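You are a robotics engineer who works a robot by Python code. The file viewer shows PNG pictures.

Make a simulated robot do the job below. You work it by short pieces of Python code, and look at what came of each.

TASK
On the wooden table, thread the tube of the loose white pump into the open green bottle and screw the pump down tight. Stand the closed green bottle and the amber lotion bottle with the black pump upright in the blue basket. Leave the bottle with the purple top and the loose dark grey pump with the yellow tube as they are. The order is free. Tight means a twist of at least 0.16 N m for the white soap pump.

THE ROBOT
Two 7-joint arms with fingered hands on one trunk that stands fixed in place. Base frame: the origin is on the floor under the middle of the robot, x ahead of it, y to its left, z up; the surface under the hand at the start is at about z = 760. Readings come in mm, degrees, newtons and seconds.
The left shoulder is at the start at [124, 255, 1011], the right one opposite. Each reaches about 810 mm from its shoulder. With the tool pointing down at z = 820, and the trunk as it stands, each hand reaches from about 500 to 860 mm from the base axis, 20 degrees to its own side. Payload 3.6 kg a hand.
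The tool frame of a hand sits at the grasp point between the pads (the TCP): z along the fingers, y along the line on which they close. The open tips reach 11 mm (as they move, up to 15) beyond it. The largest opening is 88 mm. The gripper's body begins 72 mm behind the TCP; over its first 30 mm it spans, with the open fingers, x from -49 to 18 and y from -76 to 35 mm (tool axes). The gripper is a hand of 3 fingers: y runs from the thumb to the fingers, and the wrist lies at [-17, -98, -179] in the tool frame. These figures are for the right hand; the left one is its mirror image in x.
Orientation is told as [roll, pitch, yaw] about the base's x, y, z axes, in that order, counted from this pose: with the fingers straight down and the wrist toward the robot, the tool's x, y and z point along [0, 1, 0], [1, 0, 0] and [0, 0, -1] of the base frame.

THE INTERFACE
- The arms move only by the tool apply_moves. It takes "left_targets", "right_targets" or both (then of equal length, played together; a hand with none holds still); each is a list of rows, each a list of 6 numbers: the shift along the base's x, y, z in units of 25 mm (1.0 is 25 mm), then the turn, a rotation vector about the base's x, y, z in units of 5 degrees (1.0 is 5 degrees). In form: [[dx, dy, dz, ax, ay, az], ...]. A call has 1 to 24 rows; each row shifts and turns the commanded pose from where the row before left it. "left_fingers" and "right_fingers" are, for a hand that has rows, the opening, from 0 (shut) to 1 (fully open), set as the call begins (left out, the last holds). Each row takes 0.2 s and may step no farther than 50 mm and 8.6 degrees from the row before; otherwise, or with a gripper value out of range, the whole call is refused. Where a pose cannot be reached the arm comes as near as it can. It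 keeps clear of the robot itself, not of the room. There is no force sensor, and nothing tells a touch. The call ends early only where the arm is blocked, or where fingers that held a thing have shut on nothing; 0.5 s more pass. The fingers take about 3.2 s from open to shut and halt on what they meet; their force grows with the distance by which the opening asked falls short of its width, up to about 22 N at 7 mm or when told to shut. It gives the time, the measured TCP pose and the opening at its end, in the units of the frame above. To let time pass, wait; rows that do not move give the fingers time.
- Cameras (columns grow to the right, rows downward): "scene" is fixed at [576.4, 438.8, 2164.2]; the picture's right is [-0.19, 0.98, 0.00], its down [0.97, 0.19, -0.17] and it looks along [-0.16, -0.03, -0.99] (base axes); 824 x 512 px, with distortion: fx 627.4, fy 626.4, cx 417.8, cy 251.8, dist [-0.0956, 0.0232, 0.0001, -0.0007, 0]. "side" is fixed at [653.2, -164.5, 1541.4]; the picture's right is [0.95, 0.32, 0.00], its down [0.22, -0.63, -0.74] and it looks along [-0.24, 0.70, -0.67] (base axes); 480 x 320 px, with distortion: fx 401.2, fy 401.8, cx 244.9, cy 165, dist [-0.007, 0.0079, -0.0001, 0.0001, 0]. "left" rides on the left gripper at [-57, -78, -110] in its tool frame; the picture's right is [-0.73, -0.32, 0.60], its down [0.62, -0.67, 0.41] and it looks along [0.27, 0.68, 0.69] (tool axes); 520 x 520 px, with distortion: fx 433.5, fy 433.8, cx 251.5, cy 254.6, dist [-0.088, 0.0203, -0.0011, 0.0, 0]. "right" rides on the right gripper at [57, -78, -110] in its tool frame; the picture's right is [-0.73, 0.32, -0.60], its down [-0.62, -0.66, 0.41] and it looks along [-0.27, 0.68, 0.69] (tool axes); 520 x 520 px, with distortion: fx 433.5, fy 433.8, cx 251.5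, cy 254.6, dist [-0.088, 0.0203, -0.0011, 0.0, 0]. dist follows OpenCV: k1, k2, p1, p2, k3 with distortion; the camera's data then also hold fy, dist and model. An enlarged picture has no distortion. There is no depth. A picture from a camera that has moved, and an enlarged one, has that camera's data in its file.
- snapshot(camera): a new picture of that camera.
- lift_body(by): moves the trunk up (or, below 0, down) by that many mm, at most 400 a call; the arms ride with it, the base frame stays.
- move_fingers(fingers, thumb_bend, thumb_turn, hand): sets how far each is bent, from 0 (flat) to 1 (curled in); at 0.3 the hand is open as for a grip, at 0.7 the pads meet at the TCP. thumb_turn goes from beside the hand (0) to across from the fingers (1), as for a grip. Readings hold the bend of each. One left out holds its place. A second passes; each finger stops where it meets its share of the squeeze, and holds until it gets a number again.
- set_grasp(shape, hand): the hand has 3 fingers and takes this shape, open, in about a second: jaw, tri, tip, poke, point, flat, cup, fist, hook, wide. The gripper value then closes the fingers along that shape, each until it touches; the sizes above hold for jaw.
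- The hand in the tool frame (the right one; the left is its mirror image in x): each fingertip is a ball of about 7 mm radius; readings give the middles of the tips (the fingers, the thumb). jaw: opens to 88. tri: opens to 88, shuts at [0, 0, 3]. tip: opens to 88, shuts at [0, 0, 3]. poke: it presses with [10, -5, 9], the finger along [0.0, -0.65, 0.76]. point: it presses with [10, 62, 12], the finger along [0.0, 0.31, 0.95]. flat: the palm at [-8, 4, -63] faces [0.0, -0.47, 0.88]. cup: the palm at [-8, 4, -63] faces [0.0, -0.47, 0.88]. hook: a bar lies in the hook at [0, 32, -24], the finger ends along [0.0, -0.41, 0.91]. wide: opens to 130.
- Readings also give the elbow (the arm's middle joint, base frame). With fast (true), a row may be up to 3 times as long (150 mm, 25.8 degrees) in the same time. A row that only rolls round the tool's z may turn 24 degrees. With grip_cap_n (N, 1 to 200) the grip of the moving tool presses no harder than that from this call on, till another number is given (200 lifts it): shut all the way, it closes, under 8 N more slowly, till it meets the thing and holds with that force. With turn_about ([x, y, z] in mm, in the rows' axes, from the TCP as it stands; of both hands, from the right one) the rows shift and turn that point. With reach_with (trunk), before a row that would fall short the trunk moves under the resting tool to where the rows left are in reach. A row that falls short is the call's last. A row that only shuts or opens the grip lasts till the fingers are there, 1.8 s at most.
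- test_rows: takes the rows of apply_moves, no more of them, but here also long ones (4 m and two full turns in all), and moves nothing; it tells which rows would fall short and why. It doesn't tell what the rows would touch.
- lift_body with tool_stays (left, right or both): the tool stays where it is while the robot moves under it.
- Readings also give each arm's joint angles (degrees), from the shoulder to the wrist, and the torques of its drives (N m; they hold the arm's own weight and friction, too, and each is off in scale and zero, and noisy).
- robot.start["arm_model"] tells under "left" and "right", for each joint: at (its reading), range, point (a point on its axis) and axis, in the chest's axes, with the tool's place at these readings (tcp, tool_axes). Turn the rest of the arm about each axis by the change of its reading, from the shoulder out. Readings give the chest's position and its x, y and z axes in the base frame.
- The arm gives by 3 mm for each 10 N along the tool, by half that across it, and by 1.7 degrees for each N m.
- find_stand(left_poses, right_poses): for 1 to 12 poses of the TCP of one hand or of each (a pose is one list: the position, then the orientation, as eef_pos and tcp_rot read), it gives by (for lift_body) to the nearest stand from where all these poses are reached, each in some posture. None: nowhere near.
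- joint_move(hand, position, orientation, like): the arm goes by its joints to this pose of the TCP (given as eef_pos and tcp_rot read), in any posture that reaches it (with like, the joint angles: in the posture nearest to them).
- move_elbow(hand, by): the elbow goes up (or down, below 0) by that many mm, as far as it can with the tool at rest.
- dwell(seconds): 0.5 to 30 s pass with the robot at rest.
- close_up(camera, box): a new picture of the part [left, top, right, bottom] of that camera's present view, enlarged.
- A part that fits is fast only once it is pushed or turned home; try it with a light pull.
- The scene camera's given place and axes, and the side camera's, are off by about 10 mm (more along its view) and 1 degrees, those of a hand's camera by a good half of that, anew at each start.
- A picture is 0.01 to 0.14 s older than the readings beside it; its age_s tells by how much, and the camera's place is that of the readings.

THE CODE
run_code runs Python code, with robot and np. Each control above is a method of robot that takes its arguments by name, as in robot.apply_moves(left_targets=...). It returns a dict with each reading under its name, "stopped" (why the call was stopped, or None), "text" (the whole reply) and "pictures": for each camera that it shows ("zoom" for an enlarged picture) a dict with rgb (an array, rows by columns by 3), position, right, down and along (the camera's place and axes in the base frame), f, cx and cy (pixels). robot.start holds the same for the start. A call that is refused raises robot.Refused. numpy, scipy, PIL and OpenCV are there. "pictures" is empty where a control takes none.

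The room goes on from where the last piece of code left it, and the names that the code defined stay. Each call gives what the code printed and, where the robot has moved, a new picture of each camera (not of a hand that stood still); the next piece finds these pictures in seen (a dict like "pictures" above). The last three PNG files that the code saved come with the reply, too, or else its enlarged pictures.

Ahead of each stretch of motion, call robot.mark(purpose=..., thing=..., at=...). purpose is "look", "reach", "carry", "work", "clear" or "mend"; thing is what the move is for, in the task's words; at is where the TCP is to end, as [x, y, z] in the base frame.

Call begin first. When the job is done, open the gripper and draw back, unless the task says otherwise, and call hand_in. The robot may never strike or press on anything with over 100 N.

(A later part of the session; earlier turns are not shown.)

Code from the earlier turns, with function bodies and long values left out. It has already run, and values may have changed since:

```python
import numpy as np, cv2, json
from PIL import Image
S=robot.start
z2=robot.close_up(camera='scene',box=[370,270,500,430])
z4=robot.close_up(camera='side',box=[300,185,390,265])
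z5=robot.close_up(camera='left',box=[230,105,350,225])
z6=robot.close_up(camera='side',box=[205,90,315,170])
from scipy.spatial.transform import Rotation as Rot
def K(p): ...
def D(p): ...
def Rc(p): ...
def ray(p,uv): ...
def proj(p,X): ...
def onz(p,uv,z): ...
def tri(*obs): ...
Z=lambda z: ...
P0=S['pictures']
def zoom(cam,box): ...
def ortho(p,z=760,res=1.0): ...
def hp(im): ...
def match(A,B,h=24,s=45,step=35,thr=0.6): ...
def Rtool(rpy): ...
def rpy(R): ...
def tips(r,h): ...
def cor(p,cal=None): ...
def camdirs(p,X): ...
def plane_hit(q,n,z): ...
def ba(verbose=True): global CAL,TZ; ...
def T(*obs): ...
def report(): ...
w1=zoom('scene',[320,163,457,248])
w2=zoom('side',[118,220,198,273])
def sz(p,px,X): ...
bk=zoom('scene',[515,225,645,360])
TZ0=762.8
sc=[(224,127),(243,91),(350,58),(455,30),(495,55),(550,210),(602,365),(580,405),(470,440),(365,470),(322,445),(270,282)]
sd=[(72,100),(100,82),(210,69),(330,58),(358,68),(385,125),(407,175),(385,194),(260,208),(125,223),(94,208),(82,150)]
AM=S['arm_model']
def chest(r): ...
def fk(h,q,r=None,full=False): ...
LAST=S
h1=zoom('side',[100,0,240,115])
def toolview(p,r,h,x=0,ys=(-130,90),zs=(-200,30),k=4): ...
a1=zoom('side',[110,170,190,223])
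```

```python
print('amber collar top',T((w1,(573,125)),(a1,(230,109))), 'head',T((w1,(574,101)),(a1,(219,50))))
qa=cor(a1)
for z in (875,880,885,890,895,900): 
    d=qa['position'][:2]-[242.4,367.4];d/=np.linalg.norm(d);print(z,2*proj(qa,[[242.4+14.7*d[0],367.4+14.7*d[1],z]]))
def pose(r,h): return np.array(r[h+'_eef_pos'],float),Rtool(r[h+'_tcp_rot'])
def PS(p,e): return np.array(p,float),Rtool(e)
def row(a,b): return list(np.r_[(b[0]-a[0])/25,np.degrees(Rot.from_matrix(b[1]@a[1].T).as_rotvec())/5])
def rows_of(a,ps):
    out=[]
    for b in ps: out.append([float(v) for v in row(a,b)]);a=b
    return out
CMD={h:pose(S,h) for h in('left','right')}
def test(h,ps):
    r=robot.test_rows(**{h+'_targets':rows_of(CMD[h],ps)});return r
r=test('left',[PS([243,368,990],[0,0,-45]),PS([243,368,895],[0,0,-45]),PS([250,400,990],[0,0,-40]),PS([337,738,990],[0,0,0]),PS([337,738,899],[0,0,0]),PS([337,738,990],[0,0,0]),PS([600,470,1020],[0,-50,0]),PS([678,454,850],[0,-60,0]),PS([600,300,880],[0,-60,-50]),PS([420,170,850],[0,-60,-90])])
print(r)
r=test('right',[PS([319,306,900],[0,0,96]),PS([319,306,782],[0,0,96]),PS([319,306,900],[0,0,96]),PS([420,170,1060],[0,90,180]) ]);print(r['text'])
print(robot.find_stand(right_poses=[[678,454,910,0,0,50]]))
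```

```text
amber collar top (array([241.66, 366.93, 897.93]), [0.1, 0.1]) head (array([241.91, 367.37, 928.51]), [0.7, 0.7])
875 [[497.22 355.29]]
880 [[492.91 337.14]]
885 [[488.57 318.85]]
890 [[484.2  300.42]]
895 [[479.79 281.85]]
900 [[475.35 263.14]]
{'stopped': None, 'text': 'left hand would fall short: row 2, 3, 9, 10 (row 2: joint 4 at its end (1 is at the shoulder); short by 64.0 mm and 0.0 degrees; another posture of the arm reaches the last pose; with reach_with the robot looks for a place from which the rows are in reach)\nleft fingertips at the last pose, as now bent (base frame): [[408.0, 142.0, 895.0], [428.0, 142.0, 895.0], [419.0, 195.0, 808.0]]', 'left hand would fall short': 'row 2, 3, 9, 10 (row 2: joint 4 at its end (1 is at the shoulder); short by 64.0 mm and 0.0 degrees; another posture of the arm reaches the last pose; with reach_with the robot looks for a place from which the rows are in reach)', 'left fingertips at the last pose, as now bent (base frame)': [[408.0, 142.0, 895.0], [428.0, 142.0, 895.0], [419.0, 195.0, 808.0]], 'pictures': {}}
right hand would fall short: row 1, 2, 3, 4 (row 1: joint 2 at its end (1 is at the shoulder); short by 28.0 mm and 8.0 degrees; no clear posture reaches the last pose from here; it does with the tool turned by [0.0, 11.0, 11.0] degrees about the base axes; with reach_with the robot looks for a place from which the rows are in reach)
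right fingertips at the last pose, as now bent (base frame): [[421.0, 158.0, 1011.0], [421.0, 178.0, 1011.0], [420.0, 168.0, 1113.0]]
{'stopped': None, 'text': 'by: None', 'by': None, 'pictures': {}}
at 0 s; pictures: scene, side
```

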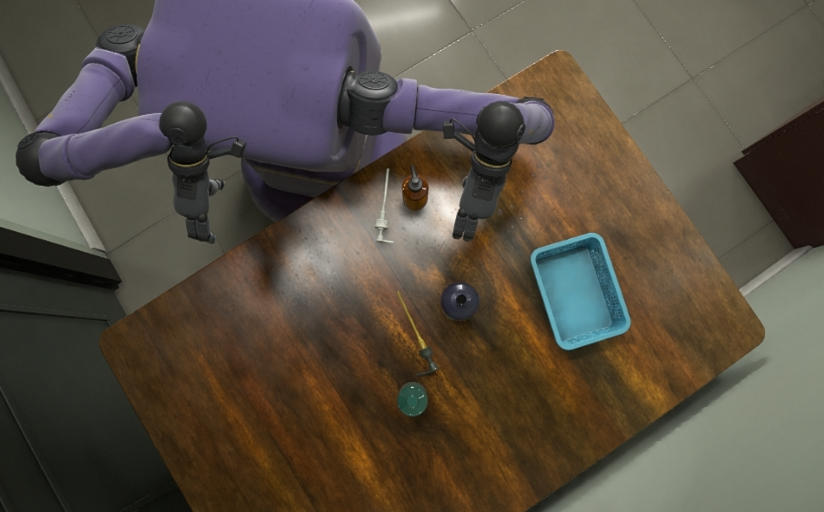

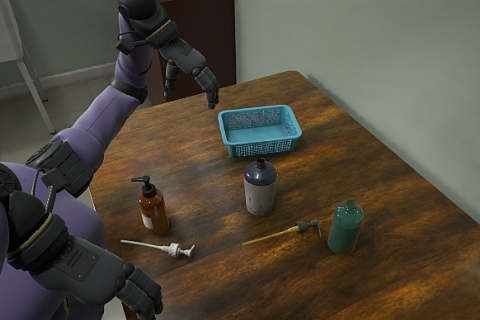

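```python
LIM=np.array(AM['left']['range'])
def ikstep(h,q,tg,n=30,bias=True):
    q=np.array(q,float)
    for it in range(n):
        P,R,pts,axs=fk(h,q,full=True)
        e=np.r_[(tg[0]-P)/300,Rot.from_matrix(tg[1]@R.T).as_rotvec()]
        J=np.vstack([np.cross(axs,P-pts).T/300,axs.T])
        g=np.zeros(7)
        if bias and it<n-6:
            lo=q-LIM[:,0];hi=LIM[:,1]-q
            g=np.radians(np.clip(20-lo,0,30)-np.clip(20-hi,0,30))*0.15
        free=np.ones(7,bool)
        for _ in range(3):
            Jf=J*free;Ji=Jf.T@np.linalg.inv(Jf@Jf.T+1e-4*np.eye(6))
            dq=np.degrees(Ji@e+((np.eye(7)-Ji@Jf)@(g*free)))
            bad=((q+dq<LIM[:,0])&(dq<0)|(q+dq>LIM[:,1])&(dq>0))&free
            if not bad.any():break
            free&=~bad
        q=np.clip(q+dq*min(1,10/max(abs(dq).max(),1e-9)),LIM[:,0],LIM[:,1])
    P,R=fk(h,q)
    return q,np.linalg.norm(tg[0]-P)+3*np.degrees(Rot.from_matrix(tg[1]@R.T).magnitude())
def interp(a,b,t): return a[0]+(b[0]-a[0])*t,Rot.from_rotvec(Rot.from_matrix(b[1]@a[1].T).as_rotvec()*t).as_matrix()@a[1]
def dense(a,ps,mm=30,dg=8):
    out=[]
    for b in ps:
        r=np.array(row(a,b));n=int(max(1,np.ceil(np.linalg.norm(r[:3])*25/mm),np.ceil(np.linalg.norm(r[3:])*5/dg)))
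        out+=[interp(a,b,(i+1)/n) for i in range(n)];a=b
    return out
def hand_spheres(h,w=88):
    s=[(-17,-98,-179,40),(-17,-72,-144,36)]
    for a in np.arange(0,360,45): 
        c,sn=np.cos(np.radians(a)),np.sin(np.radians(a));s.append((-17+31*c,-53+31*sn*.8,-119-31*sn*.6,16))
    for x in(-31,-14,3):
        for t in(0,.33,.66,1): s.append((x,-36+50*t,-98+28*t,17))
    ty=w/2+7
    for x in(-10,10):
        for a,b in (((22,-68),(30+.42*ty,-33)),((30+.42*ty,-33),(ty,3))):
            for t in(.33,.66,1): s.append((x,a[0]+(b[0]-a[0])*t,a[1]+(b[1]-a[1])*t,10))
    for t in np.linspace(0,1,6): s.append((0,-30+(30-ty)*t,-77+78*t,13-4*t))
    s+=[(60,-87,-119,22),(35,-72,-120,12),(40,-85,-145,12)]
    s=np.array(s,float)
    if h=='left': s[:,0]*=-1
    return s
def spheres(h,ps,q=None,w=88):
    s=hand_spheres(h,w);o=np.c_[s[:,:3]@ps[1].T+ps[0],s[:,3]]
    if q is not None:
        pts=fk(h,q,full=True)[2]
        ex=[np.r_[pts[1]+(pts[3]-pts[1])*t,50] for t in np.linspace(.2,1,7)]+[np.r_[pts[3]+(pts[5]-pts[3])*t,42] for t in np.linspace(.1,.9,7)]
        o=np.vstack([o,ex])
    return o
OBS={'purple':[(461.5,508,40,TZ0,900),(461.5,508,14,TZ0,923)],'amber':[(241.8,367.1,29,TZ0,878),(241.8,367.1,15,TZ0,898),(241.8,367.1,9,TZ0,931),(222,358,12,920,931)],'green':[(678.4,454.4,32,TZ0,885),(678.4,454.4,13,TZ0,906)],'grey':[(461+t*150,374+t*105,16,TZ0,794) for t in np.linspace(0,1,8)]}
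def dcyl(s,c):
    dr=np.hypot(s[:,0]-c[0],s[:,1]-c[1])-c[2];dz=np.maximum(s[:,2]-c[4],c[3]-s[:,2])
    return (np.where((dr>0)&(dz>0),np.hypot(dr,dz),np.maximum(dr,dz))-s[:,3]).min()
BC=np.array([380.3,761.5]);BU=np.array([np.cos(np.radians(28.2)),np.sin(np.radians(28.2))]);BV=np.array([-BU[1],BU[0]])
OBS['basket']=[(*(BC+BU*u+BV*v),7,TZ0,830) for u,v in [(u,v) for u in np.linspace(-107,107,16) for v in(-78,78)]+[(u,v) for u in(-107,107) for v in np.linspace(-78,78,12)]]
def clear(s):
    d={k:min(dcyl(s,c) for c in v) for k,v in OBS.items()};d['table']=(s[:,2]-s[:,3]).min()-TZ0;return d
def sim(h,ps,q=None,a=None,w=88,show=True):
    q=np.array(LAST[h+'_joint angles'] if q is None else q,float);a=a or CMD[h]
    for b in ps:
        me=0;cl={}
        for t in dense(a,[b]):
            q,e=ikstep(h,q,t,n=12);me=max(me,e)
            for k,v in clear(spheres(h,t,q,w)).items(): cl[k]=min(cl.get(k,999),v)
        if show: print(b[0].round(),rpy(b[1]).round(),'q',q.round(),'err %.1f'%me,'elb',fk(h,q,full=True)[2][3].round(),{k:int(v) for k,v in cl.items() if v<50})
        a=b
    return q
for e in ([0,0,-45],[0,0,-70],[0,0,-90],[0,0,-110]):
    ps=[PS([250,375,975],e),PS([241.8,367.1,894],e),PS([241.8,367.1,985],e),PS([337,738,990],[0,0,-10]),PS([337,738,897],[0,0,-10])]
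    print(e,test('left',ps)['text'].split('\n')[0]);sim('left',ps)
```

```text
[0, 0, -45] left hand would fall short: row 2, 3 (row 2: joint 4 at its end (1 is at the shoulder); short by 57.0 mm and 0.0 degrees; another posture of the arm reaches the last pose; with reach_with the robot looks for a place from which the rows are in reach)
[250. 375. 975.] [  0.   0. -45.] q [-42.  60. 112. 141. 132. -96. -11.] err 0.0 elb [  6. 538. 949.] {'amber': 48}
[242. 367. 894.] [  0.   0. -45.] q [-65.  46. 104. 141. 128. -79. -37.] err 44.8 elb [-73. 497. 986.] {'amber': 15}
[242. 367. 985.] [  0.   0. -45.] q [-58.  56. 125. 141. 137. -90. -15.] err 37.4 elb [-28. 527. 983.] {'amber': 22}
[337. 738. 990.] [  0.   0. -10.] q [ -49.   83.  111.   58.   90. -103.  -47.] err 0.0 elb [ 109.  567. 1014.] {}
[337. 738. 897.] [  0.   0. -10.] q [-47.  73.  91.  66. 100. -88. -49.] err 0.0 elb [ 68. 561. 981.] {}
[0, 0, -70] every row is in reach
[250. 375. 975.] [  0.   0. -70.] q [-46.  65. 108. 135. 140. -98. -33.] err 0.0 elb [ 25. 548. 967.] {'amber': 45}
[242. 367. 894.] [  0.   0. -70.] q [-56.  53.  97. 142. 131. -89. -48.] err 11.9 elb [-33. 521. 961.] {'amber': 16}
[242. 367. 985.] [  0.   0. -70.] q [-47.  65. 112. 136. 143. -98. -30.] err 0.0 elb [ 25. 549. 971.] {'amber': 26}
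[337. 738. 990.] [  0.   0. -10.] q [ -49.   83.  111.   58.   91. -103.  -47.] err 0.0 elb [ 109.  567. 1014.] {'amber': 45}
[337. 738. 897.] [  0.   0. -10.] q [-47.  73.  91.  66. 100. -88. -49.] err 0.0 elb [ 68. 561. 981.] {}
[0, 0, -90] every row is in reach
[250. 375. 975.] [  0.   0. -90.] q [ -48.   70.  104.  132.  145. -103.  -48.] err 0.0 elb [ 51. 558. 981.] {'amber': 38}
[242. 367. 894.] [  0.   0. -90.] q [-48.  60.  90. 141. 133. -96. -58.] err 0.0 elb [  6. 539. 952.] {'amber': 13}
[242. 367. 985.] [  0.   0. -90.] q [ -46.   71.  106.  133.  148. -103.  -45.] err 0.0 elb [ 54. 558. 982.] {'amber': 21}
[337. 738. 990.] [  0.   0. -10.] q [ -49.   83.  111.   58.   91. -103.  -47.] err 0.0 elb [ 109.  567. 1014.] {'amber': 42}
[337. 738. 897.] [  0.   0. -10.] q [-47.  73.  91.  66. 100. -88. -49.] err 0.0 elb [ 68. 561. 981.] {}
[0, 0, -110] every row is in reach
[250. 375. 975.] [   0.    0. -110.] q [ -48.   76.  101.  130.  149. -108.  -62.] err 0.0 elb [ 81. 564. 995.] {'amber': 33}
[242. 367. 894.] [   0.    0. -110.] q [ -50.   67.   87.  139.  137. -101.  -72.] err 0.0 elb [ 40. 553. 970.] {'amber': 6}
[242. 367. 985.] [   0.    0. -110.] q [ -46.   77.  102.  131.  152. -108.  -58.] err 0.0 elb [ 84. 565. 995.] {'amber': 14}
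[337. 738. 990.] [  0.   0. -10.] q [ -49.   83.  111.   58.   91. -103.  -47.] err 0.0 elb [ 109.  567. 1014.] {'amber': 41}
[337. 738. 897.] [  0.   0. -10.] q [-47.  73.  91.  66. 100. -88. -49.] err 0.0 elb [ 68. 561. 981.] {}
at 0 s; pictures: scene, side
```

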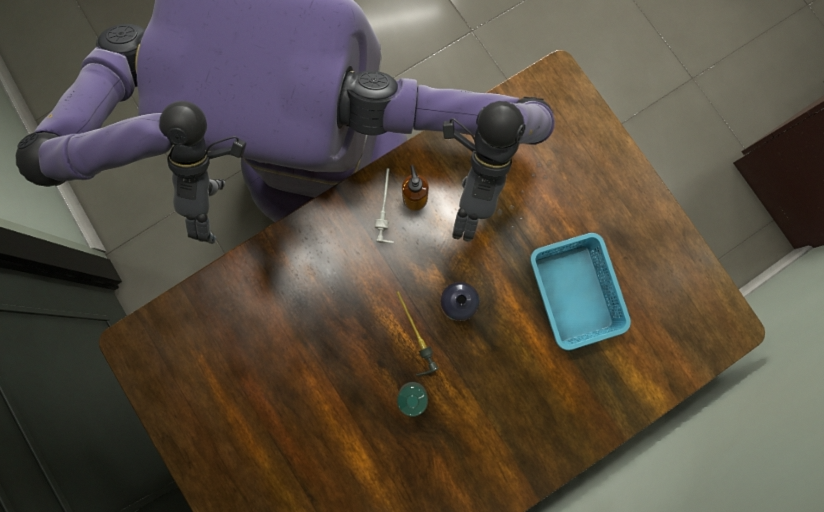

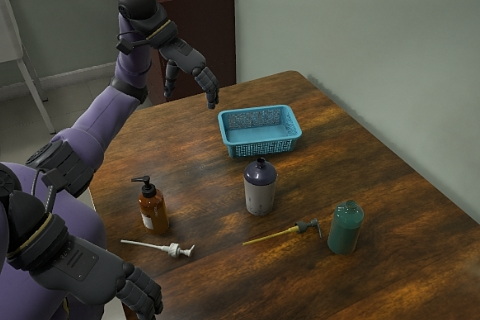

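```python
qb=np.array([-49,83,111,58,91,-103,-47.])
print('fetch')
q=sim('left',[PS([560,640,1000],[0,0,-10]),PS([678.4,454.4,950],[0,0,0]),PS([678.4,454.4,866],[0,0,0]),PS([660,380,900],[0,0,0]),PS([560,220,900],[0,0,-20]),PS([560,220,866],[0,0,-20])],q=qb,a=PS([337,738,990],[0,0,-10]))
for W in ([560,220],[520,200],[480,220],[500,260],[600,240]):
    print(W)
    for sgn in(1,-1):
        qq=q.copy();qq,e=ikstep('left',qq,PS(W+[905],[0,0,-20]),60)
        out=[]
        for y in np.arange(-20,-20+sgn*240,sgn*10):
            q2,e=ikstep('left',qq,PS(W+[905],[0,0,y]),20)
            if e>1:break
            qq=q2;yl=y
        print('  limit',yl,qq.round(),fk('left',qq,full=True)[2][3].round())
```

```text
fetch
[ 560.  640. 1000.] [  0.   0. -10.] q [-49. 108.  92.  51.  99. -83. -30.] err 0.0 elb [ 236.  542. 1063.] {}
[678. 454. 950.] [0. 0. 0.] q [-50. 121.  74.  72.  92. -63.  14.] err 0.0 elb [ 297.  506. 1079.] {'green': 43}
[678. 454. 866.] [0. 0. 0.] q [-53. 120.  65.  77.  91. -50.  18.] err 0.0 elb [ 294.  512. 1061.] {'green': 4}
[660. 380. 900.] [0. 0. 0.] q [-45. 122.  62.  90.  85. -55.  35.] err 0.0 elb [ 294.  506. 1087.] {'green': 5}
[560. 220. 900.] [  0.   0. -20.] q [-42. 124.  64. 119.  80. -56.  48.] err 0.0 elb [ 298.  498. 1105.] {}
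[560. 220. 866.] [  0.   0. -20.] q [-45. 124.  62. 120.  74. -53.  51.] err 0.0 elb [ 303.  498. 1092.] {}
[560, 220]
  limit 60 [ -46.  147.   70.  109.   82. -103.  130.] [ 373.  401. 1130.]
  limit -140 [ -54.  147.   68.   69.  145.  -97. -106.] [ 388.  402. 1093.]
[520, 200]
  limit 60 [ -50.  147.   77.  117.   84. -110.  137.] [ 380.  401. 1117.]
  limit -160 [ -59.  147.   79.   79.  137. -105. -111.] [ 393.  400. 1077.]
[480, 220]
  limit 80 [ -45.  147.   72.  119.   98. -113.  159.] [ 371.  401. 1135.]
  limit -190 [ -51.  147.   70.   92.  136. -109. -133.] [ 382.  402. 1110.]
[500, 260]
  limit 100 [ -40.  147.   61.  109.  105. -109.  165.] [ 359.  403. 1154.]
  limit -210 [ -48.  147.   65.   91.  126. -115. -157.] [ 376.  402. 1122.]
[600, 240]
  limit 60 [ -48.  147.   69.  101.   79. -100.  121.] [ 377.  402. 1121.]
  limit -120 [-56. 146.  68.  61. 146. -92. -97.] [ 388.  406. 1086.]
at 0 s; pictures: none, as the robot has not moved
```

```python
W=np.array([505,225.])
for tilt in (20,):
  for yaw in (0,-15,15):
    e=[90-tilt,0,yaw];Rr=Rtool(e);g=np.r_[W,830]
    ps=[(g-Rr[:,2]*75,Rr),(g,Rr)]
    print(e,test('right',ps)['text'].split('\n')[0]);sim('right',ps)
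    print(' mouth px side',proj(cor(P0['side']),[np.r_[W,905],np.r_[W,1060]]))
q0=np.array([-42,124,64,119,80,-56,48.])
for phi in (0,30):
    e=[-phi,0,-84]
    print('phi',phi)
    ps=[PS([380,300,930],[-phi,0,-70]),PS([319,306,840],e),PS([319,306,783],e),PS([350,300,880],e),PS([430,270,1000],[45-phi,0,-84]),PS([*W,1050],[90-phi,0,-90]),PS([*W,910],[90-phi,0,-90]),PS([*W,910],[90-phi,0,-150]),PS([*W,910],[90-phi,0,-190])]
    sim('left',ps,q=q0,a=PS([*W,940],[0,0,-20]),w=50)
    print(test('left',[PS([*W,940],[0,0,-20])]+ps)['text'].split('\n')[0])
```

```text
[70, 0, 0] right hand would fall short: row 1, 2 (row 1: joint 5 at its end (1 is at the shoulder); short by 28.0 mm and 7.0 degrees; another posture of the arm reaches the last pose; with reach_with the robot looks for a place from which the rows are in reach)
[505. 155. 856.] [70.  0.  0.] q [  45.    1.  -49.  112. -163.   55.  -93.] err 10.9 elb [ 293. -236.  746.] {'table': -66}
[505. 225. 830.] [70.  0.  0.] q [  60.    1.  -64.   98. -163.   45.  -76.] err 35.6 elb [ 350. -231.  793.] {'table': -54}
 mouth px side [[238.43 270.76]
 [236.94 215.15]]
[70, 0, -15] right hand would fall short: row 1, 2 (row 1: joint 5 at its end (1 is at the shoulder); short by 17.0 mm and 5.0 degrees; another posture of the arm reaches the last pose; with reach_with the robot looks for a place from which the rows are in reach)
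[487. 157. 856.] [ 70.   0. -15.] q [ 124.    1. -116.  119. -163.   69.   13.] err 46.2 elb [ 425. -231. 1094.] {}
[505. 225. 830.] [ 70.   0. -15.] q [ 116.    3. -110.  111. -163.   60.    1.] err 100.3 elb [ 434. -245. 1054.] {'table': 45}
 mouth px side [[238.43 270.76]
 [236.94 215.15]]
[70, 0, 15] every row is in reach
[523. 157. 856.] [70.  0. 15.] q [  78.   16.  -78.  101. -145.   28.  -72.] err 0.0 elb [ 399. -315.  872.] {}
[505. 225. 830.] [70.  0. 15.] q [  71.    4.  -75.   92. -153.   31.  -74.] err 0.0 elb [ 385. -246.  836.] {'table': 22}
 mouth px side [[238.43 270.76]
 [236.94 215.15]]
phi 0
[380. 300. 930.] [  0.   0. -70.] q [-32.  89.  70. 133. 121. -74. -26.] err 0.0 elb [ 146.  567. 1017.] {}
[319. 306. 840.] [  0.   0. -84.] q [-39.  75.  62. 142. 116. -74. -46.] err 0.0 elb [ 88. 563. 967.] {'amber': 8}
[319. 306. 783.] [  0.   0. -84.] q [-45.  75.  53. 141. 107. -66. -52.] err 0.0 elb [ 82. 562. 965.] {'amber': -14, 'table': 7}
[350. 300. 880.] [  0.   0. -84.] q [-35.  84.  64. 136. 122. -74. -43.] err 0.0 elb [129. 567. 997.] {'amber': -7, 'table': 31}
[ 430.  270. 1000.] [ 45.   0. -84.] q [-24.  89.  75. 144. 102. -58. -40.] err 0.0 elb [ 145.  567. 1023.] {}
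[ 505.  225. 1050.] [ 90.   0. -90.] q [-65.  95.  97. 144.  38. -23. -26.] err 27.1 elb [ 177.  563. 1022.] {}
[505. 225. 910.] [ 90.   0. -90.] q [-65.  97.  57. 144. -50. -28.  34.] err 31.8 elb [ 186.  562. 1003.] {'amber': 13}
[505. 225. 910.] [  90.    0. -150.] q [ -38.  121.   24.  102. -154.  -73.  142.] err 0.0 elb [ 277.  516. 1089.] {'purple': 10, 'amber': 15, 'grey': 34}
[505. 225. 910.] [ 90.   0. 170.] q [ -51.  144.   28.   75. -161. -111.  140.] err 24.4 elb [ 376.  424. 1088.] {'purple': 19, 'green': 26, 'grey': 42}
left hand would fall short: row 7, 8, 9, 10 (row 7: joint 4 at its end (1 is at the shoulder); short by 91.0 mm and 42.0 degrees; another posture of the arm reaches the last pose; with reach_with the robot looks for a place from which the rows are in reach)
phi 30
[380. 300. 930.] [-30.   0. -70.] q [-43.  98.  68. 116. 142. -81. -27.] err 0.0 elb [ 190.  560. 1037.] {}
[319. 306. 840.] [-30.   0. -84.] q [-49.  93.  59. 125. 134. -79. -43.] err 0.0 elb [ 166.  565. 1013.] {'amber': 41}
[319. 306. 783.] [-30.   0. -84.] q [-51.  95.  49. 123. 131. -71. -51.] err 0.0 elb [ 178.  563. 1012.] {'purple': 32, 'amber': 41, 'table': 2}
[350. 300. 880.] [-30.   0. -84.] q [-40.  99.  56. 119. 141. -81. -42.] err 0.0 elb [ 196.  558. 1038.] {'purple': 43, 'amber': 48, 'table': 26}
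[ 430.  270. 1000.] [ 15.   0. -84.] q [-24. 103.  70. 124. 126. -70. -40.] err 0.0 elb [ 194.  552. 1077.] {}
[ 505.  225. 1050.] [ 60.  -0. -90.] q [-25. 104.  71. 135.  91. -40. -41.] err 0.0 elb [ 197.  551. 1079.] {}
[505. 225. 910.] [ 60.  -0. -90.] q [-44.  98.  59. 144.  50. -27. -24.] err 0.0 elb [ 192.  559. 1032.] {}
[505. 225. 910.] [  60.    0. -150.] q [ -56.  112.   68.  103.  163.  -67. -158.] err 0.0 elb [ 261.  534. 1044.] {'amber': 48}
[505. 225. 910.] [ 60.   0. 170.] q [ -64.  132.   78.   79.  160. -107. -169.] err 27.1 elb [ 353.  466. 1044.] {'amber': 41}
left hand would fall short: row 10 (row 10: joint 1, 7 at its end (1 is at the shoulder); short by 2.0 mm and 4.0 degrees; another posture of the arm reaches the last pose; with reach_with the robot looks for a place from which the rows are in reach)
at 0 s; pictures: scene, side
```

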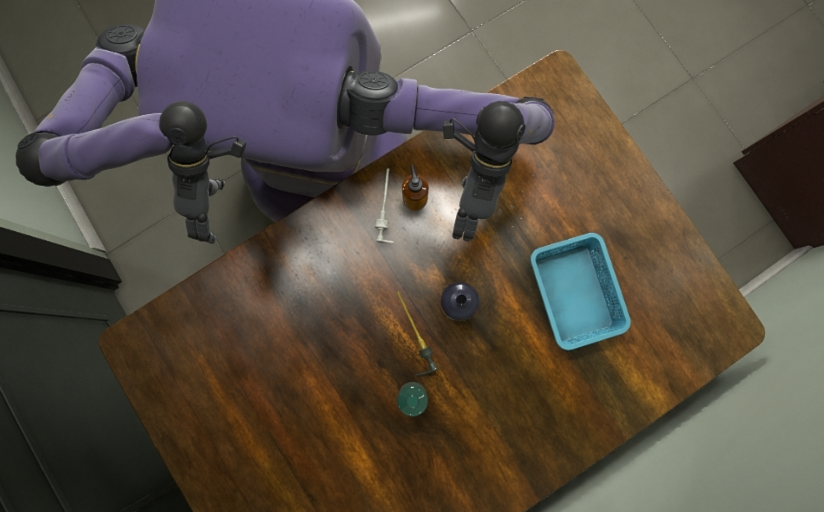

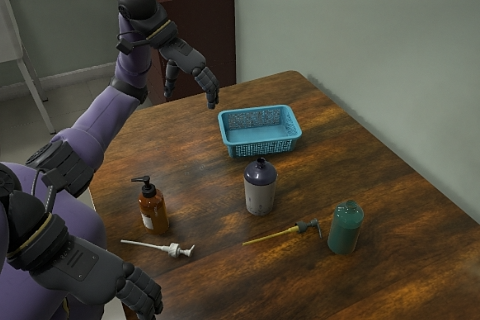

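```python
def plan(a,ws,win=2.0,n=None):
    # ws: (pose, mm per row, deg per row); smoothed polyline with soft start and stop
    k=20;ps=[a]
    for b,mm,dg in ws:
        r=np.array(row(a,b));t=max(np.linalg.norm(r[:3])*25/mm,np.linalg.norm(r[3:])*5/dg,.05);m=int(np.ceil(t*k))
        ps+=[interp(a,b,(i+1)/m) for i in range(m)];a=b
    P=np.array([p[0] for p in ps]);Q=Rot.from_matrix([p[1] for p in ps]).as_quat()
    for i in range(1,len(Q)):
        if Q[i]@Q[i-1]<0:Q[i]*=-1
    w=max(1,int(win*k));A=np.c_[P,Q];A=np.vstack([np.repeat(A[:1],w-1,0),A,np.repeat(A[-1:],w-1,0)])
    A=np.stack([np.convolve(A[:,j],np.ones(w)/w,'valid') for j in range(7)],1)
    n=max(n or 0,int(np.ceil((len(A)-1)/k)));t=np.linspace(0,len(A)-1,n+1)[1:]
    B=np.stack([np.interp(t,np.arange(len(A)),A[:,j]) for j in range(7)],1)
    return [(b[:3],Rot.from_quat(b[3:]).as_matrix()) for b in B]
LOG=[]
def status(r,hs):
    print('t',r['time_s'],'stopped',r['stopped'],'chest',r['chest position'])
    for h in hs:
        print(h,r[h+'_eef_pos'],r[h+'_tcp_rot'],'cmd',CMD[h][0].round(1),rpy(CMD[h][1]).round(1),'w',r[h+'_width'],r[h+'_fingertips'],'\n   q',r[h+'_joint angles'],'tq',r[h+'_joint torques'],'elb',r[h+'_elbow'])
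def play(L=None,R=None,lf=None,rf=None,quiet=False,**kw):
    global LAST
    P={h:list(p) for h,p in (('left',L),('right',R)) if p};n=max(len(p) for p in P.values())
    for h in P:P[h]+=[P[h][-1]]*(n-len(P[h]))
    nc=int(np.ceil(n/24));sz_=int(np.ceil(n/nc))
    for i in range(0,n,sz_):
        a={h+'_targets':rows_of(CMD[h],P[h][i:i+sz_]) for h in P}
        if i==0:
            if lf is not None:a['left_fingers']=lf
            if rf is not None:a['right_fingers']=rf
        r=robot.apply_moves(**a,**kw);LAST=r;LOG.append({k:v for k,v in r.items() if k!='pictures'})
        for c in r['pictures']: r['pictures'][c]['cam']=c
        for h in P:CMD[h]=P[h][min(i+sz_,n)-1]
        if r['stopped']: print(r['text']);status(r,P);raise RuntimeError('stopped')
    if not quiet:status(r,P)
    return r
def chk(h,ps,w=88):
    q=np.array(LAST[h+'_joint angles'],float);cl={};me=0
    for t in ps:
        q,e=ikstep(h,q,t,n=12);me=max(me,e)
        for k,v in clear(spheres(h,t,q,w)).items(): cl[k]=min(cl.get(k,999),v)
    st=max(1,int(np.ceil(len(ps)/23)));sub=ps[st-1::st]+[ps[-1]]
    print(h,len(ps),'rows; err %.1f'%me,q.round(),{k:int(v) for k,v in cl.items() if v<60},test(h,sub[-24:])['text'].split('\n')[0])
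A=np.array([241.8,367.1]);eA=[0,0,-88]
p=plan(CMD['left'],[(PS([250,378,1005],[0,0,-75]),35,8),(PS([*A,955],eA),25,8)])
chk('left',p,70)
robot.mark(purpose='reach',thing='amber lotion bottle',at=[*map(float,A),894])
r=play(L=p,lf=0.75)
```

```text
left 14 rows; err 0.0 [ -48.   66.  102.  136.  143. -100.  -48.] {'amber': 21} every row is in reach
t 3.8 stopped None chest [108.5, 1.1, 1014.0]
left [240.7, 368.0, 958.7] [-0.3, -0.3, -88.2] cmd [241.8 367.1 955. ] [  0.   0. -88.] w 67.6 [[-9.0, 40.2, 3.8], [10.3, 40.1, 4.8], [0.6, -41.2, 3.8]] 
   q [-37.6, 66.8, 96.1, 136.4, 143.8, -103.4, -44.1] tq [0.3, 6.41, 4.12, -0.62, 0.51, 0.48, 0.06] elb [44.4, 554.3, 956.1]
at 4 s; pictures: scene, left, side
```

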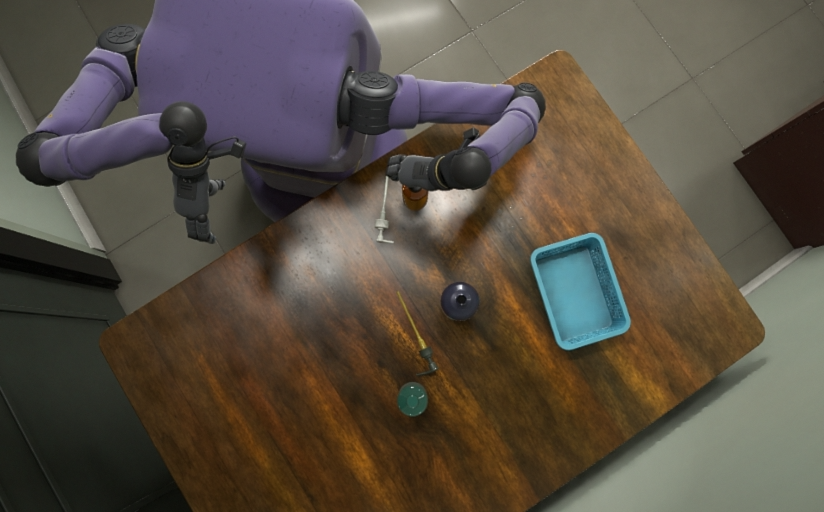

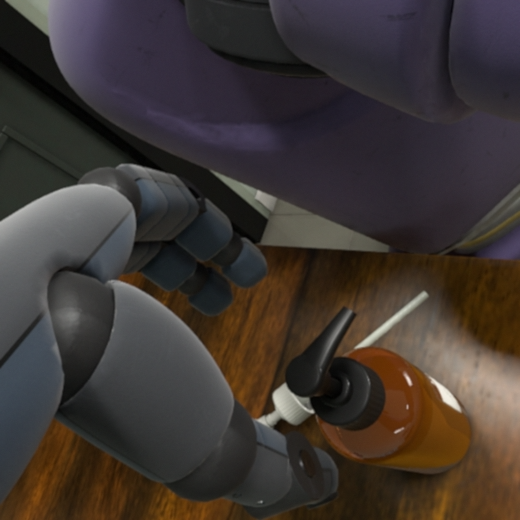

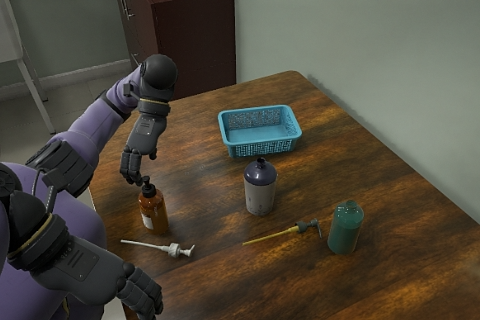

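```python
def circle(c,r,ax=(0,0,1),n=48):
    ax=np.array(ax,float);ax/=np.linalg.norm(ax);u=np.cross(ax,[.3,.9,.1]);u/=np.linalg.norm(u);v=np.cross(ax,u)
    t=np.linspace(0,2*np.pi,n);return np.array(c)+r*(np.outer(np.cos(t),u)+np.outer(np.sin(t),v))
def draw(p,items,name,k=1,g=0.75):
    im=cv2.resize(p['rgb'],None,fx=k,fy=k,interpolation=cv2.INTER_CUBIC);im=(255*(im/255.)**g).astype('u1');q=cor(p)
    for X in items:
        uv=(proj(q,X)+.5)*k-.5
        for u in uv: cv2.circle(im,(int(u[0]*16),int(u[1]*16)),16 if len(uv)>5 else 48,(255,255,0) if len(uv)>5 else (255,0,0),-1,cv2.LINE_AA,4)
    if name: Image.fromarray(im).save(name)
    return im
l1=zoom('left',[220,240,480,500]);s1=zoom('side',[100,135,200,240])
it=[circle([*A,898],14.7),circle([*A,929],8),circle([*A,TZ0+2],28),[[188.7,291.2,776.5],[212.55,353.7,925.9]],tips(LAST,'left')]
draw(l1,it,'a.png',2);draw(s1,it,'b.png',2)
R1=LAST
```

```text
at 4 s; pictures: a.png, b.png
```

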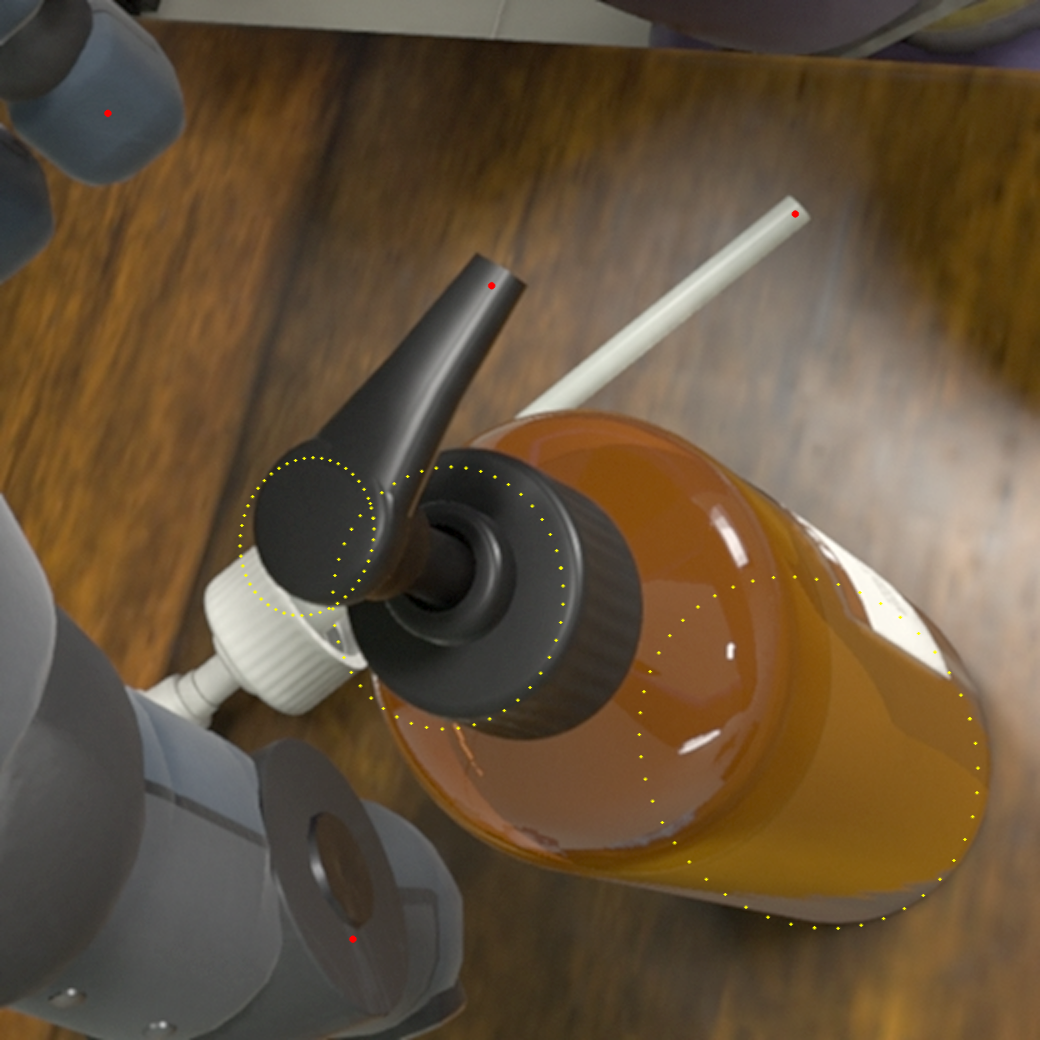

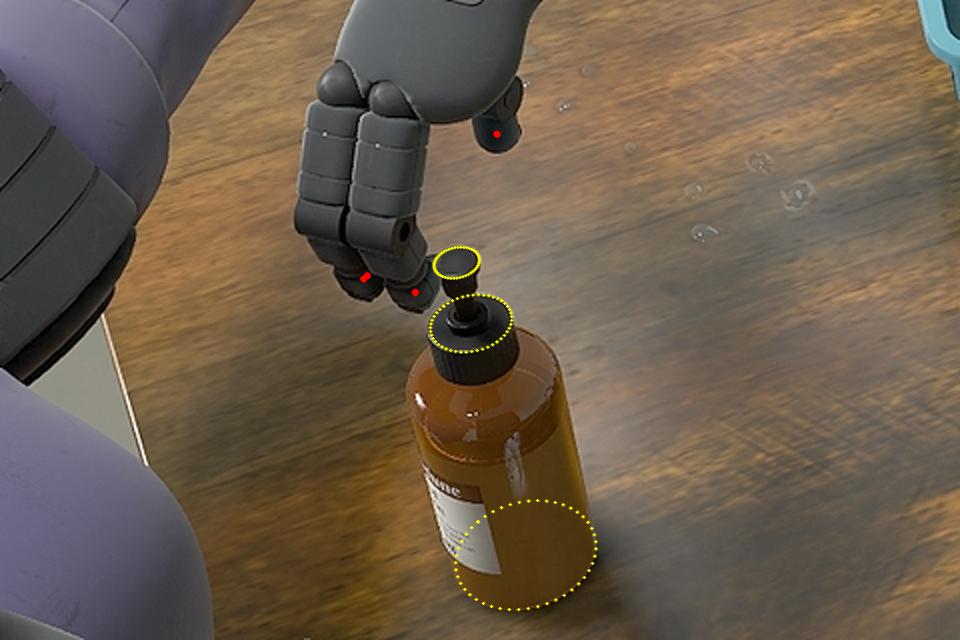

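```python
p=plan(CMD['left'],[(PS([241.2,366.6,892],eA),18,8)])
r=play(L=p,lf=0.55)
if abs(r['left_eef_pos'][2]-893.5)<3 and np.hypot(r['left_eef_pos'][0]-240.5,r['left_eef_pos'][1]-367.3)<3:
    r=play(L=[CMD['left']],lf=0.0)
```

```text
t 5.4 stopped None chest [108.3, 1.1, 1014.4]
left [239.9, 365.0, 893.8] [-0.5, -0.3, -88.3] cmd [241.2 366.6 892. ] [  0.   0. -88.] w 49.7 [[-9.7, 31.4, 4.2], [10.1, 32.5, 4.3], [0.0, -32.5, 3.1]] 
   q [-40.8, 58.3, 85.6, 141.8, 133.0, -99.1, -53.7] tq [-0.59, 4.54, 4.18, 0.09, 0.5, 0.31, 0.02] elb [10.0, 533.2, 933.1]
t 7.2 stopped None chest [108.2, 1.1, 1014.4]
left [239.9, 365.0, 893.7] [-0.3, -0.5, -88.3] cmd [241.2 366.6 892. ] [  0.   0. -88.] w 18.7 [[-10.2, 15.3, 2.3], [11.1, 16.6, 2.4], [-0.3, -21.4, 1.4]] 
   q [-40.8, 58.3, 85.6, 141.8, 133.0, -99.1, -53.7] tq [-0.36, 4.86, 4.83, -0.38, 0.68, 0.37, 0.07] elb [7.7, 534.5, 931.4]
at 7 s; pictures: scene, left, side
```

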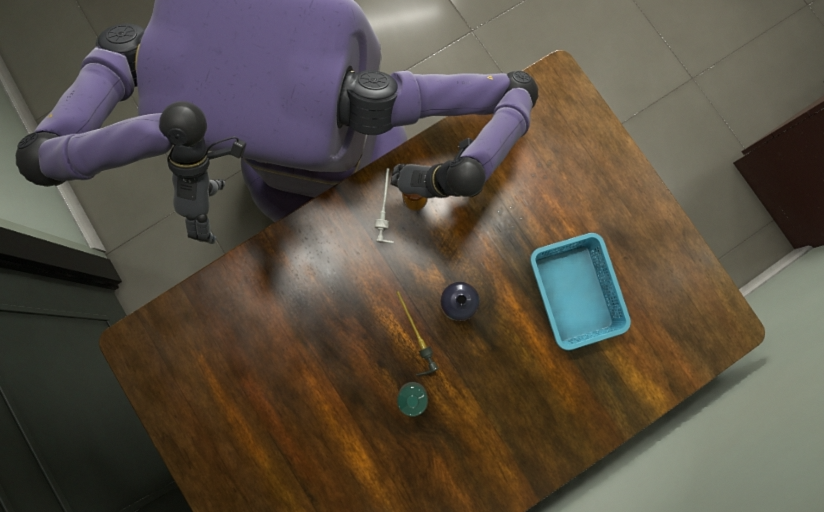

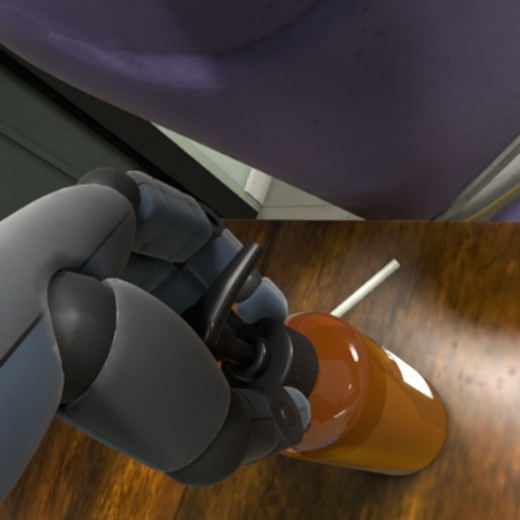

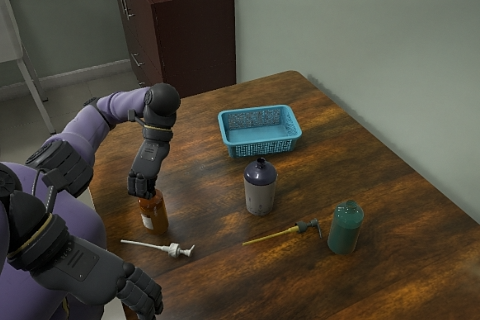

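```python
l2=zoom('left',[180,220,460,500]);s2=zoom('side',[100,150,200,240])
it=[circle([*A,898],14.7),circle([*A,929],8),circle([*A,TZ0+2],28),tips(LAST,'left')]
draw(l2,it,'a.png',2);draw(s2,it,'b.png',2)
PA=BC-BU*45;PG=BC+BU*42;print(PA,PG)
eB=[0,0,-30]
pc=plan(CMD['left'],[(PS([243,369,935],eA),15,8),(PS([270,470,990],[0,0,-72]),32,6),(PS([*PA,992],eB),32,6),(PS([*PA,925],eB),18,6)],win=2.5)
chk('left',pc,30);print(np.array([p[0] for p in pc]))
```

```text
[340.64 740.24] [417.31 781.35]
left 22 rows; err 0.0 [ -48.   85.   96.   46.  103. -103.  -72.] {'amber': -7} every row is in reach
[[241.33 366.77 894.99]
 [241.69 367.25 903.67]
 [242.27 368.04 917.41]
 [244.32 374.59 931.94]
 [248.94 391.3  946.49]
 [255.79 416.83 961.05]
 [262.95 443.63 975.38]
 [270.33 471.45 985.51]
 [278.01 500.65 990.03]
 [285.91 530.86 990.45]
 [293.82 561.11 990.67]
 [301.72 591.36 990.9 ]
 [309.63 621.61 991.12]
 [317.54 651.86 991.35]
 [325.45 682.12 991.57]
 [333.16 711.62 991.36]
 [338.42 731.74 985.64]
 [340.58 740.   972.98]
 [340.64 740.24 955.62]
 [340.64 740.24 939.07]
 [340.64 740.24 928.61]
 [340.64 740.24 925.  ]]
at 7 s; pictures: scene, side, a.png, b.png
```

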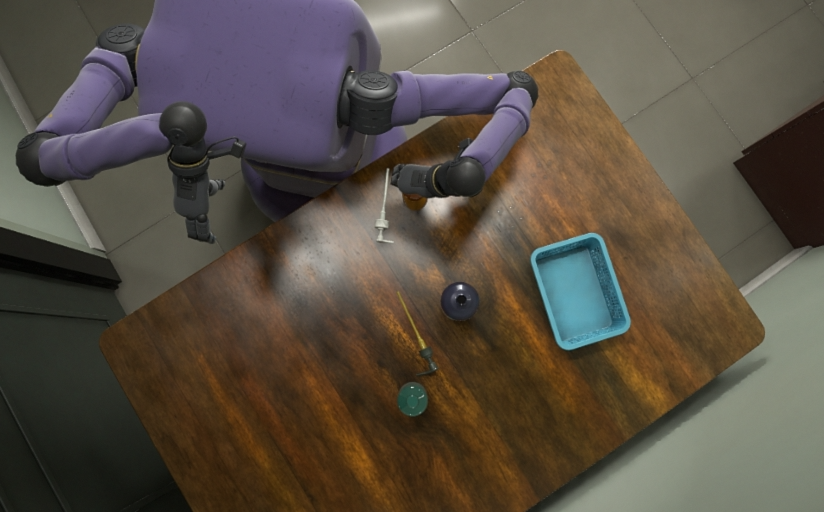

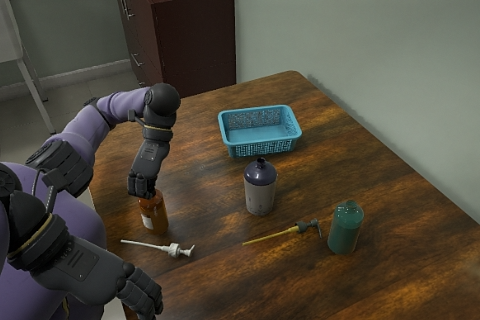

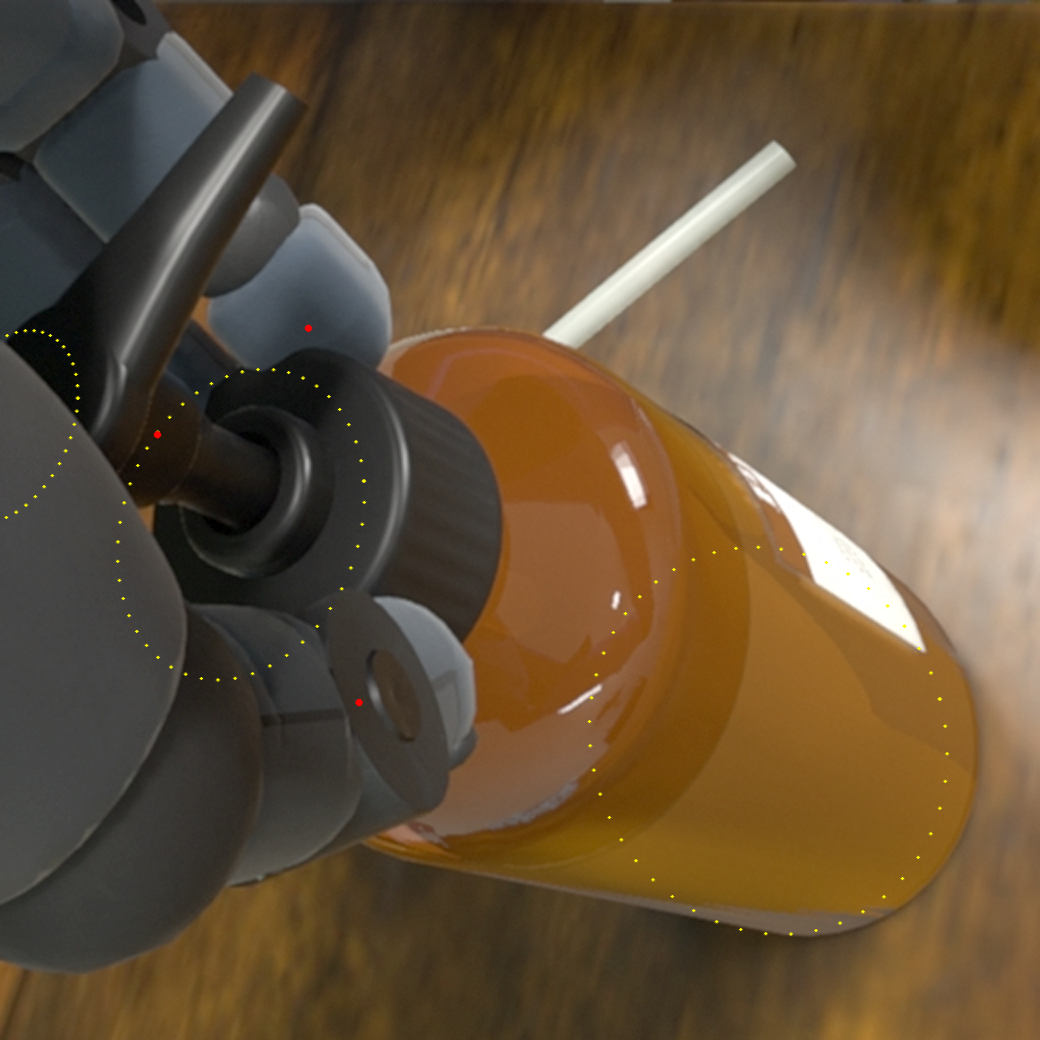

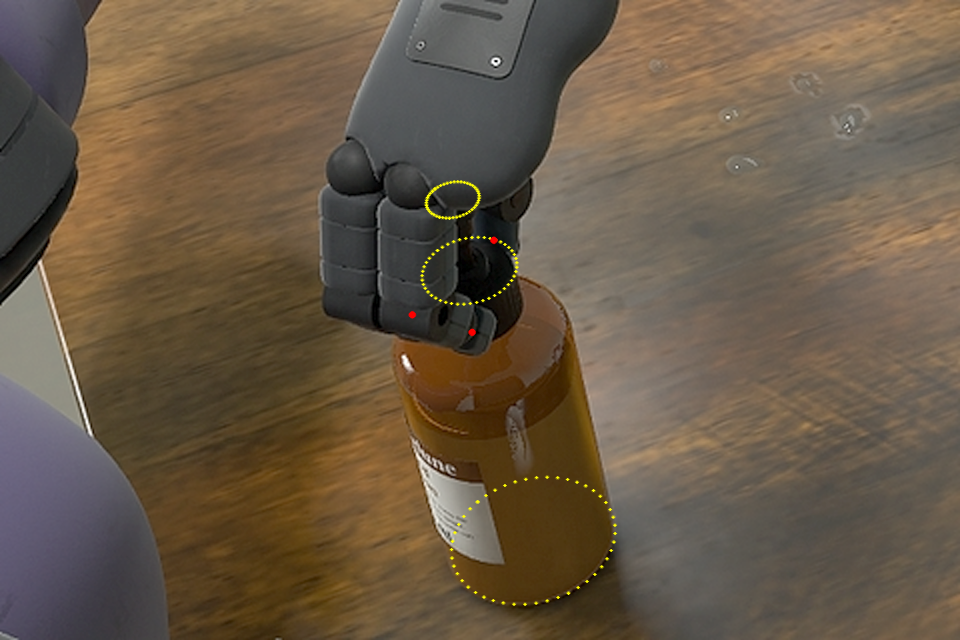

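```python
PAm=BC+BU*42-BV*4;PGr=BC-BU*42-BV*4;print(PAm,PGr)
del OBS['amber']
robot.mark(purpose='carry',thing='amber lotion bottle',at=[*map(float,PAm),897])
r=play(L=plan(CMD['left'],[(PS([243,369,917],eA),12,8)]))
s2=zoom('side',[100,150,200,240])
draw(s2,[circle([*A,TZ0+2+r['left_eef_pos'][2]-893.7],28),tips(LAST,'left')],'b.png',2)
eB=[0,0,22]
pc=plan(CMD['left'],[(PS([270,470,988],[0,0,-60]),30,7),(PS([*PAm,990],eB),30,7),(PS([*PAm,918],eB),18,6)],win=2.5)
chk('left',pc,30)
```

```text
[419.2  777.82] [345.18 738.13]
t 8.5 stopped None chest [108.3, 1.2, 1014.4]
left [242.2, 370.0, 920.2] [-0.3, -0.3, -88.3] cmd [243. 369. 917.] [  0.   0. -88.] w 18.9 [[-10.2, 15.3, 2.3], [11.1, 16.6, 2.4], [-0.3, -21.4, 1.4]] 
   q [-39.0, 61.6, 89.7, 139.4, 137.4, -101.4, -50.1] tq [0.09, 5.76, 4.71, -0.8, 0.82, 0.46, 0.05] elb [26.2, 543.2, 942.3]
left 23 rows; err 0.0 [-47.  84.  87.  61.  85. -74. -15.] {} every row is in reach
at 9 s; pictures: scene, left, side, b.png
```

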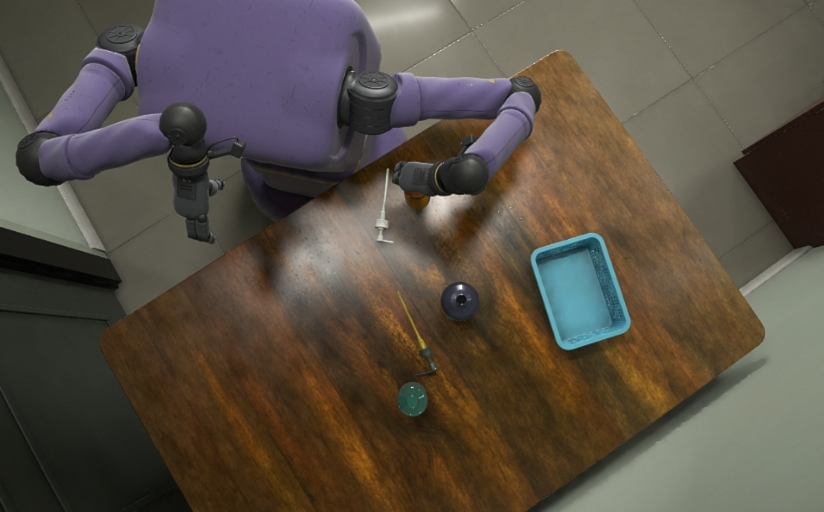

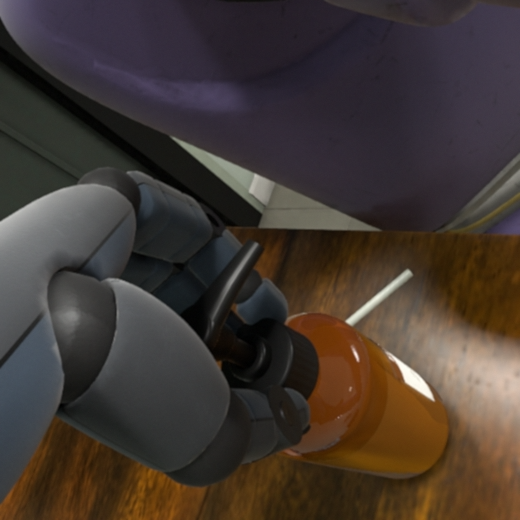

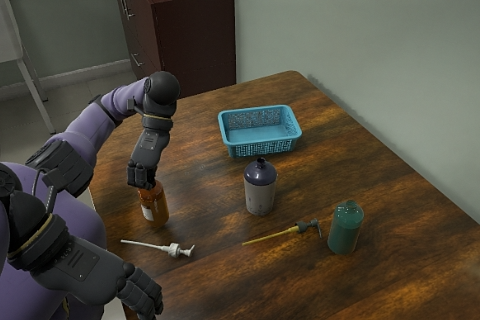

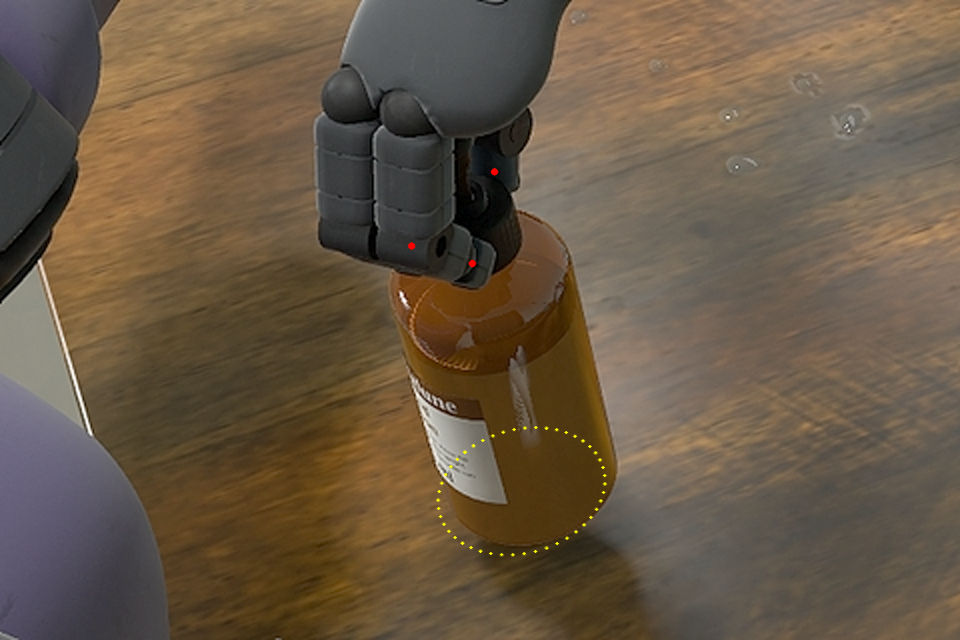

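```python
r=play(L=pc)
s2=zoom('side',[205,50,335,165]);c2=zoom('scene',[515,225,645,360])
P=np.array(r['left_eef_pos']);it=[circle([P[0],P[1],TZ0+2+P[2]-893.7],28),tips(LAST,'left')]
draw(s2,it,'b.png',2);draw(c2,it,'a.png',1)
```

```text
t 13.8 stopped None chest [108.2, 1.9, 1014.3]
left [418.2, 779.6, 921.2] [0.0, 0.0, 21.8] cmd [419.2 777.8 918. ] [ 0.  0. 22.] w 18.9 [[-10.2, 15.3, 2.3], [11.1, 16.6, 2.4], [-0.3, -21.4, 1.4]] 
   q [-47.9, 83.5, 89.7, 61.8, 84.2, -75.3, -15.2] tq [3.2, 8.11, 7.15, 1.62, 0.33, 0.81, 0.08] elb [117.2, 569.0, 1007.6]
at 14 s; pictures: scene, left, side, b.png, a.png
```

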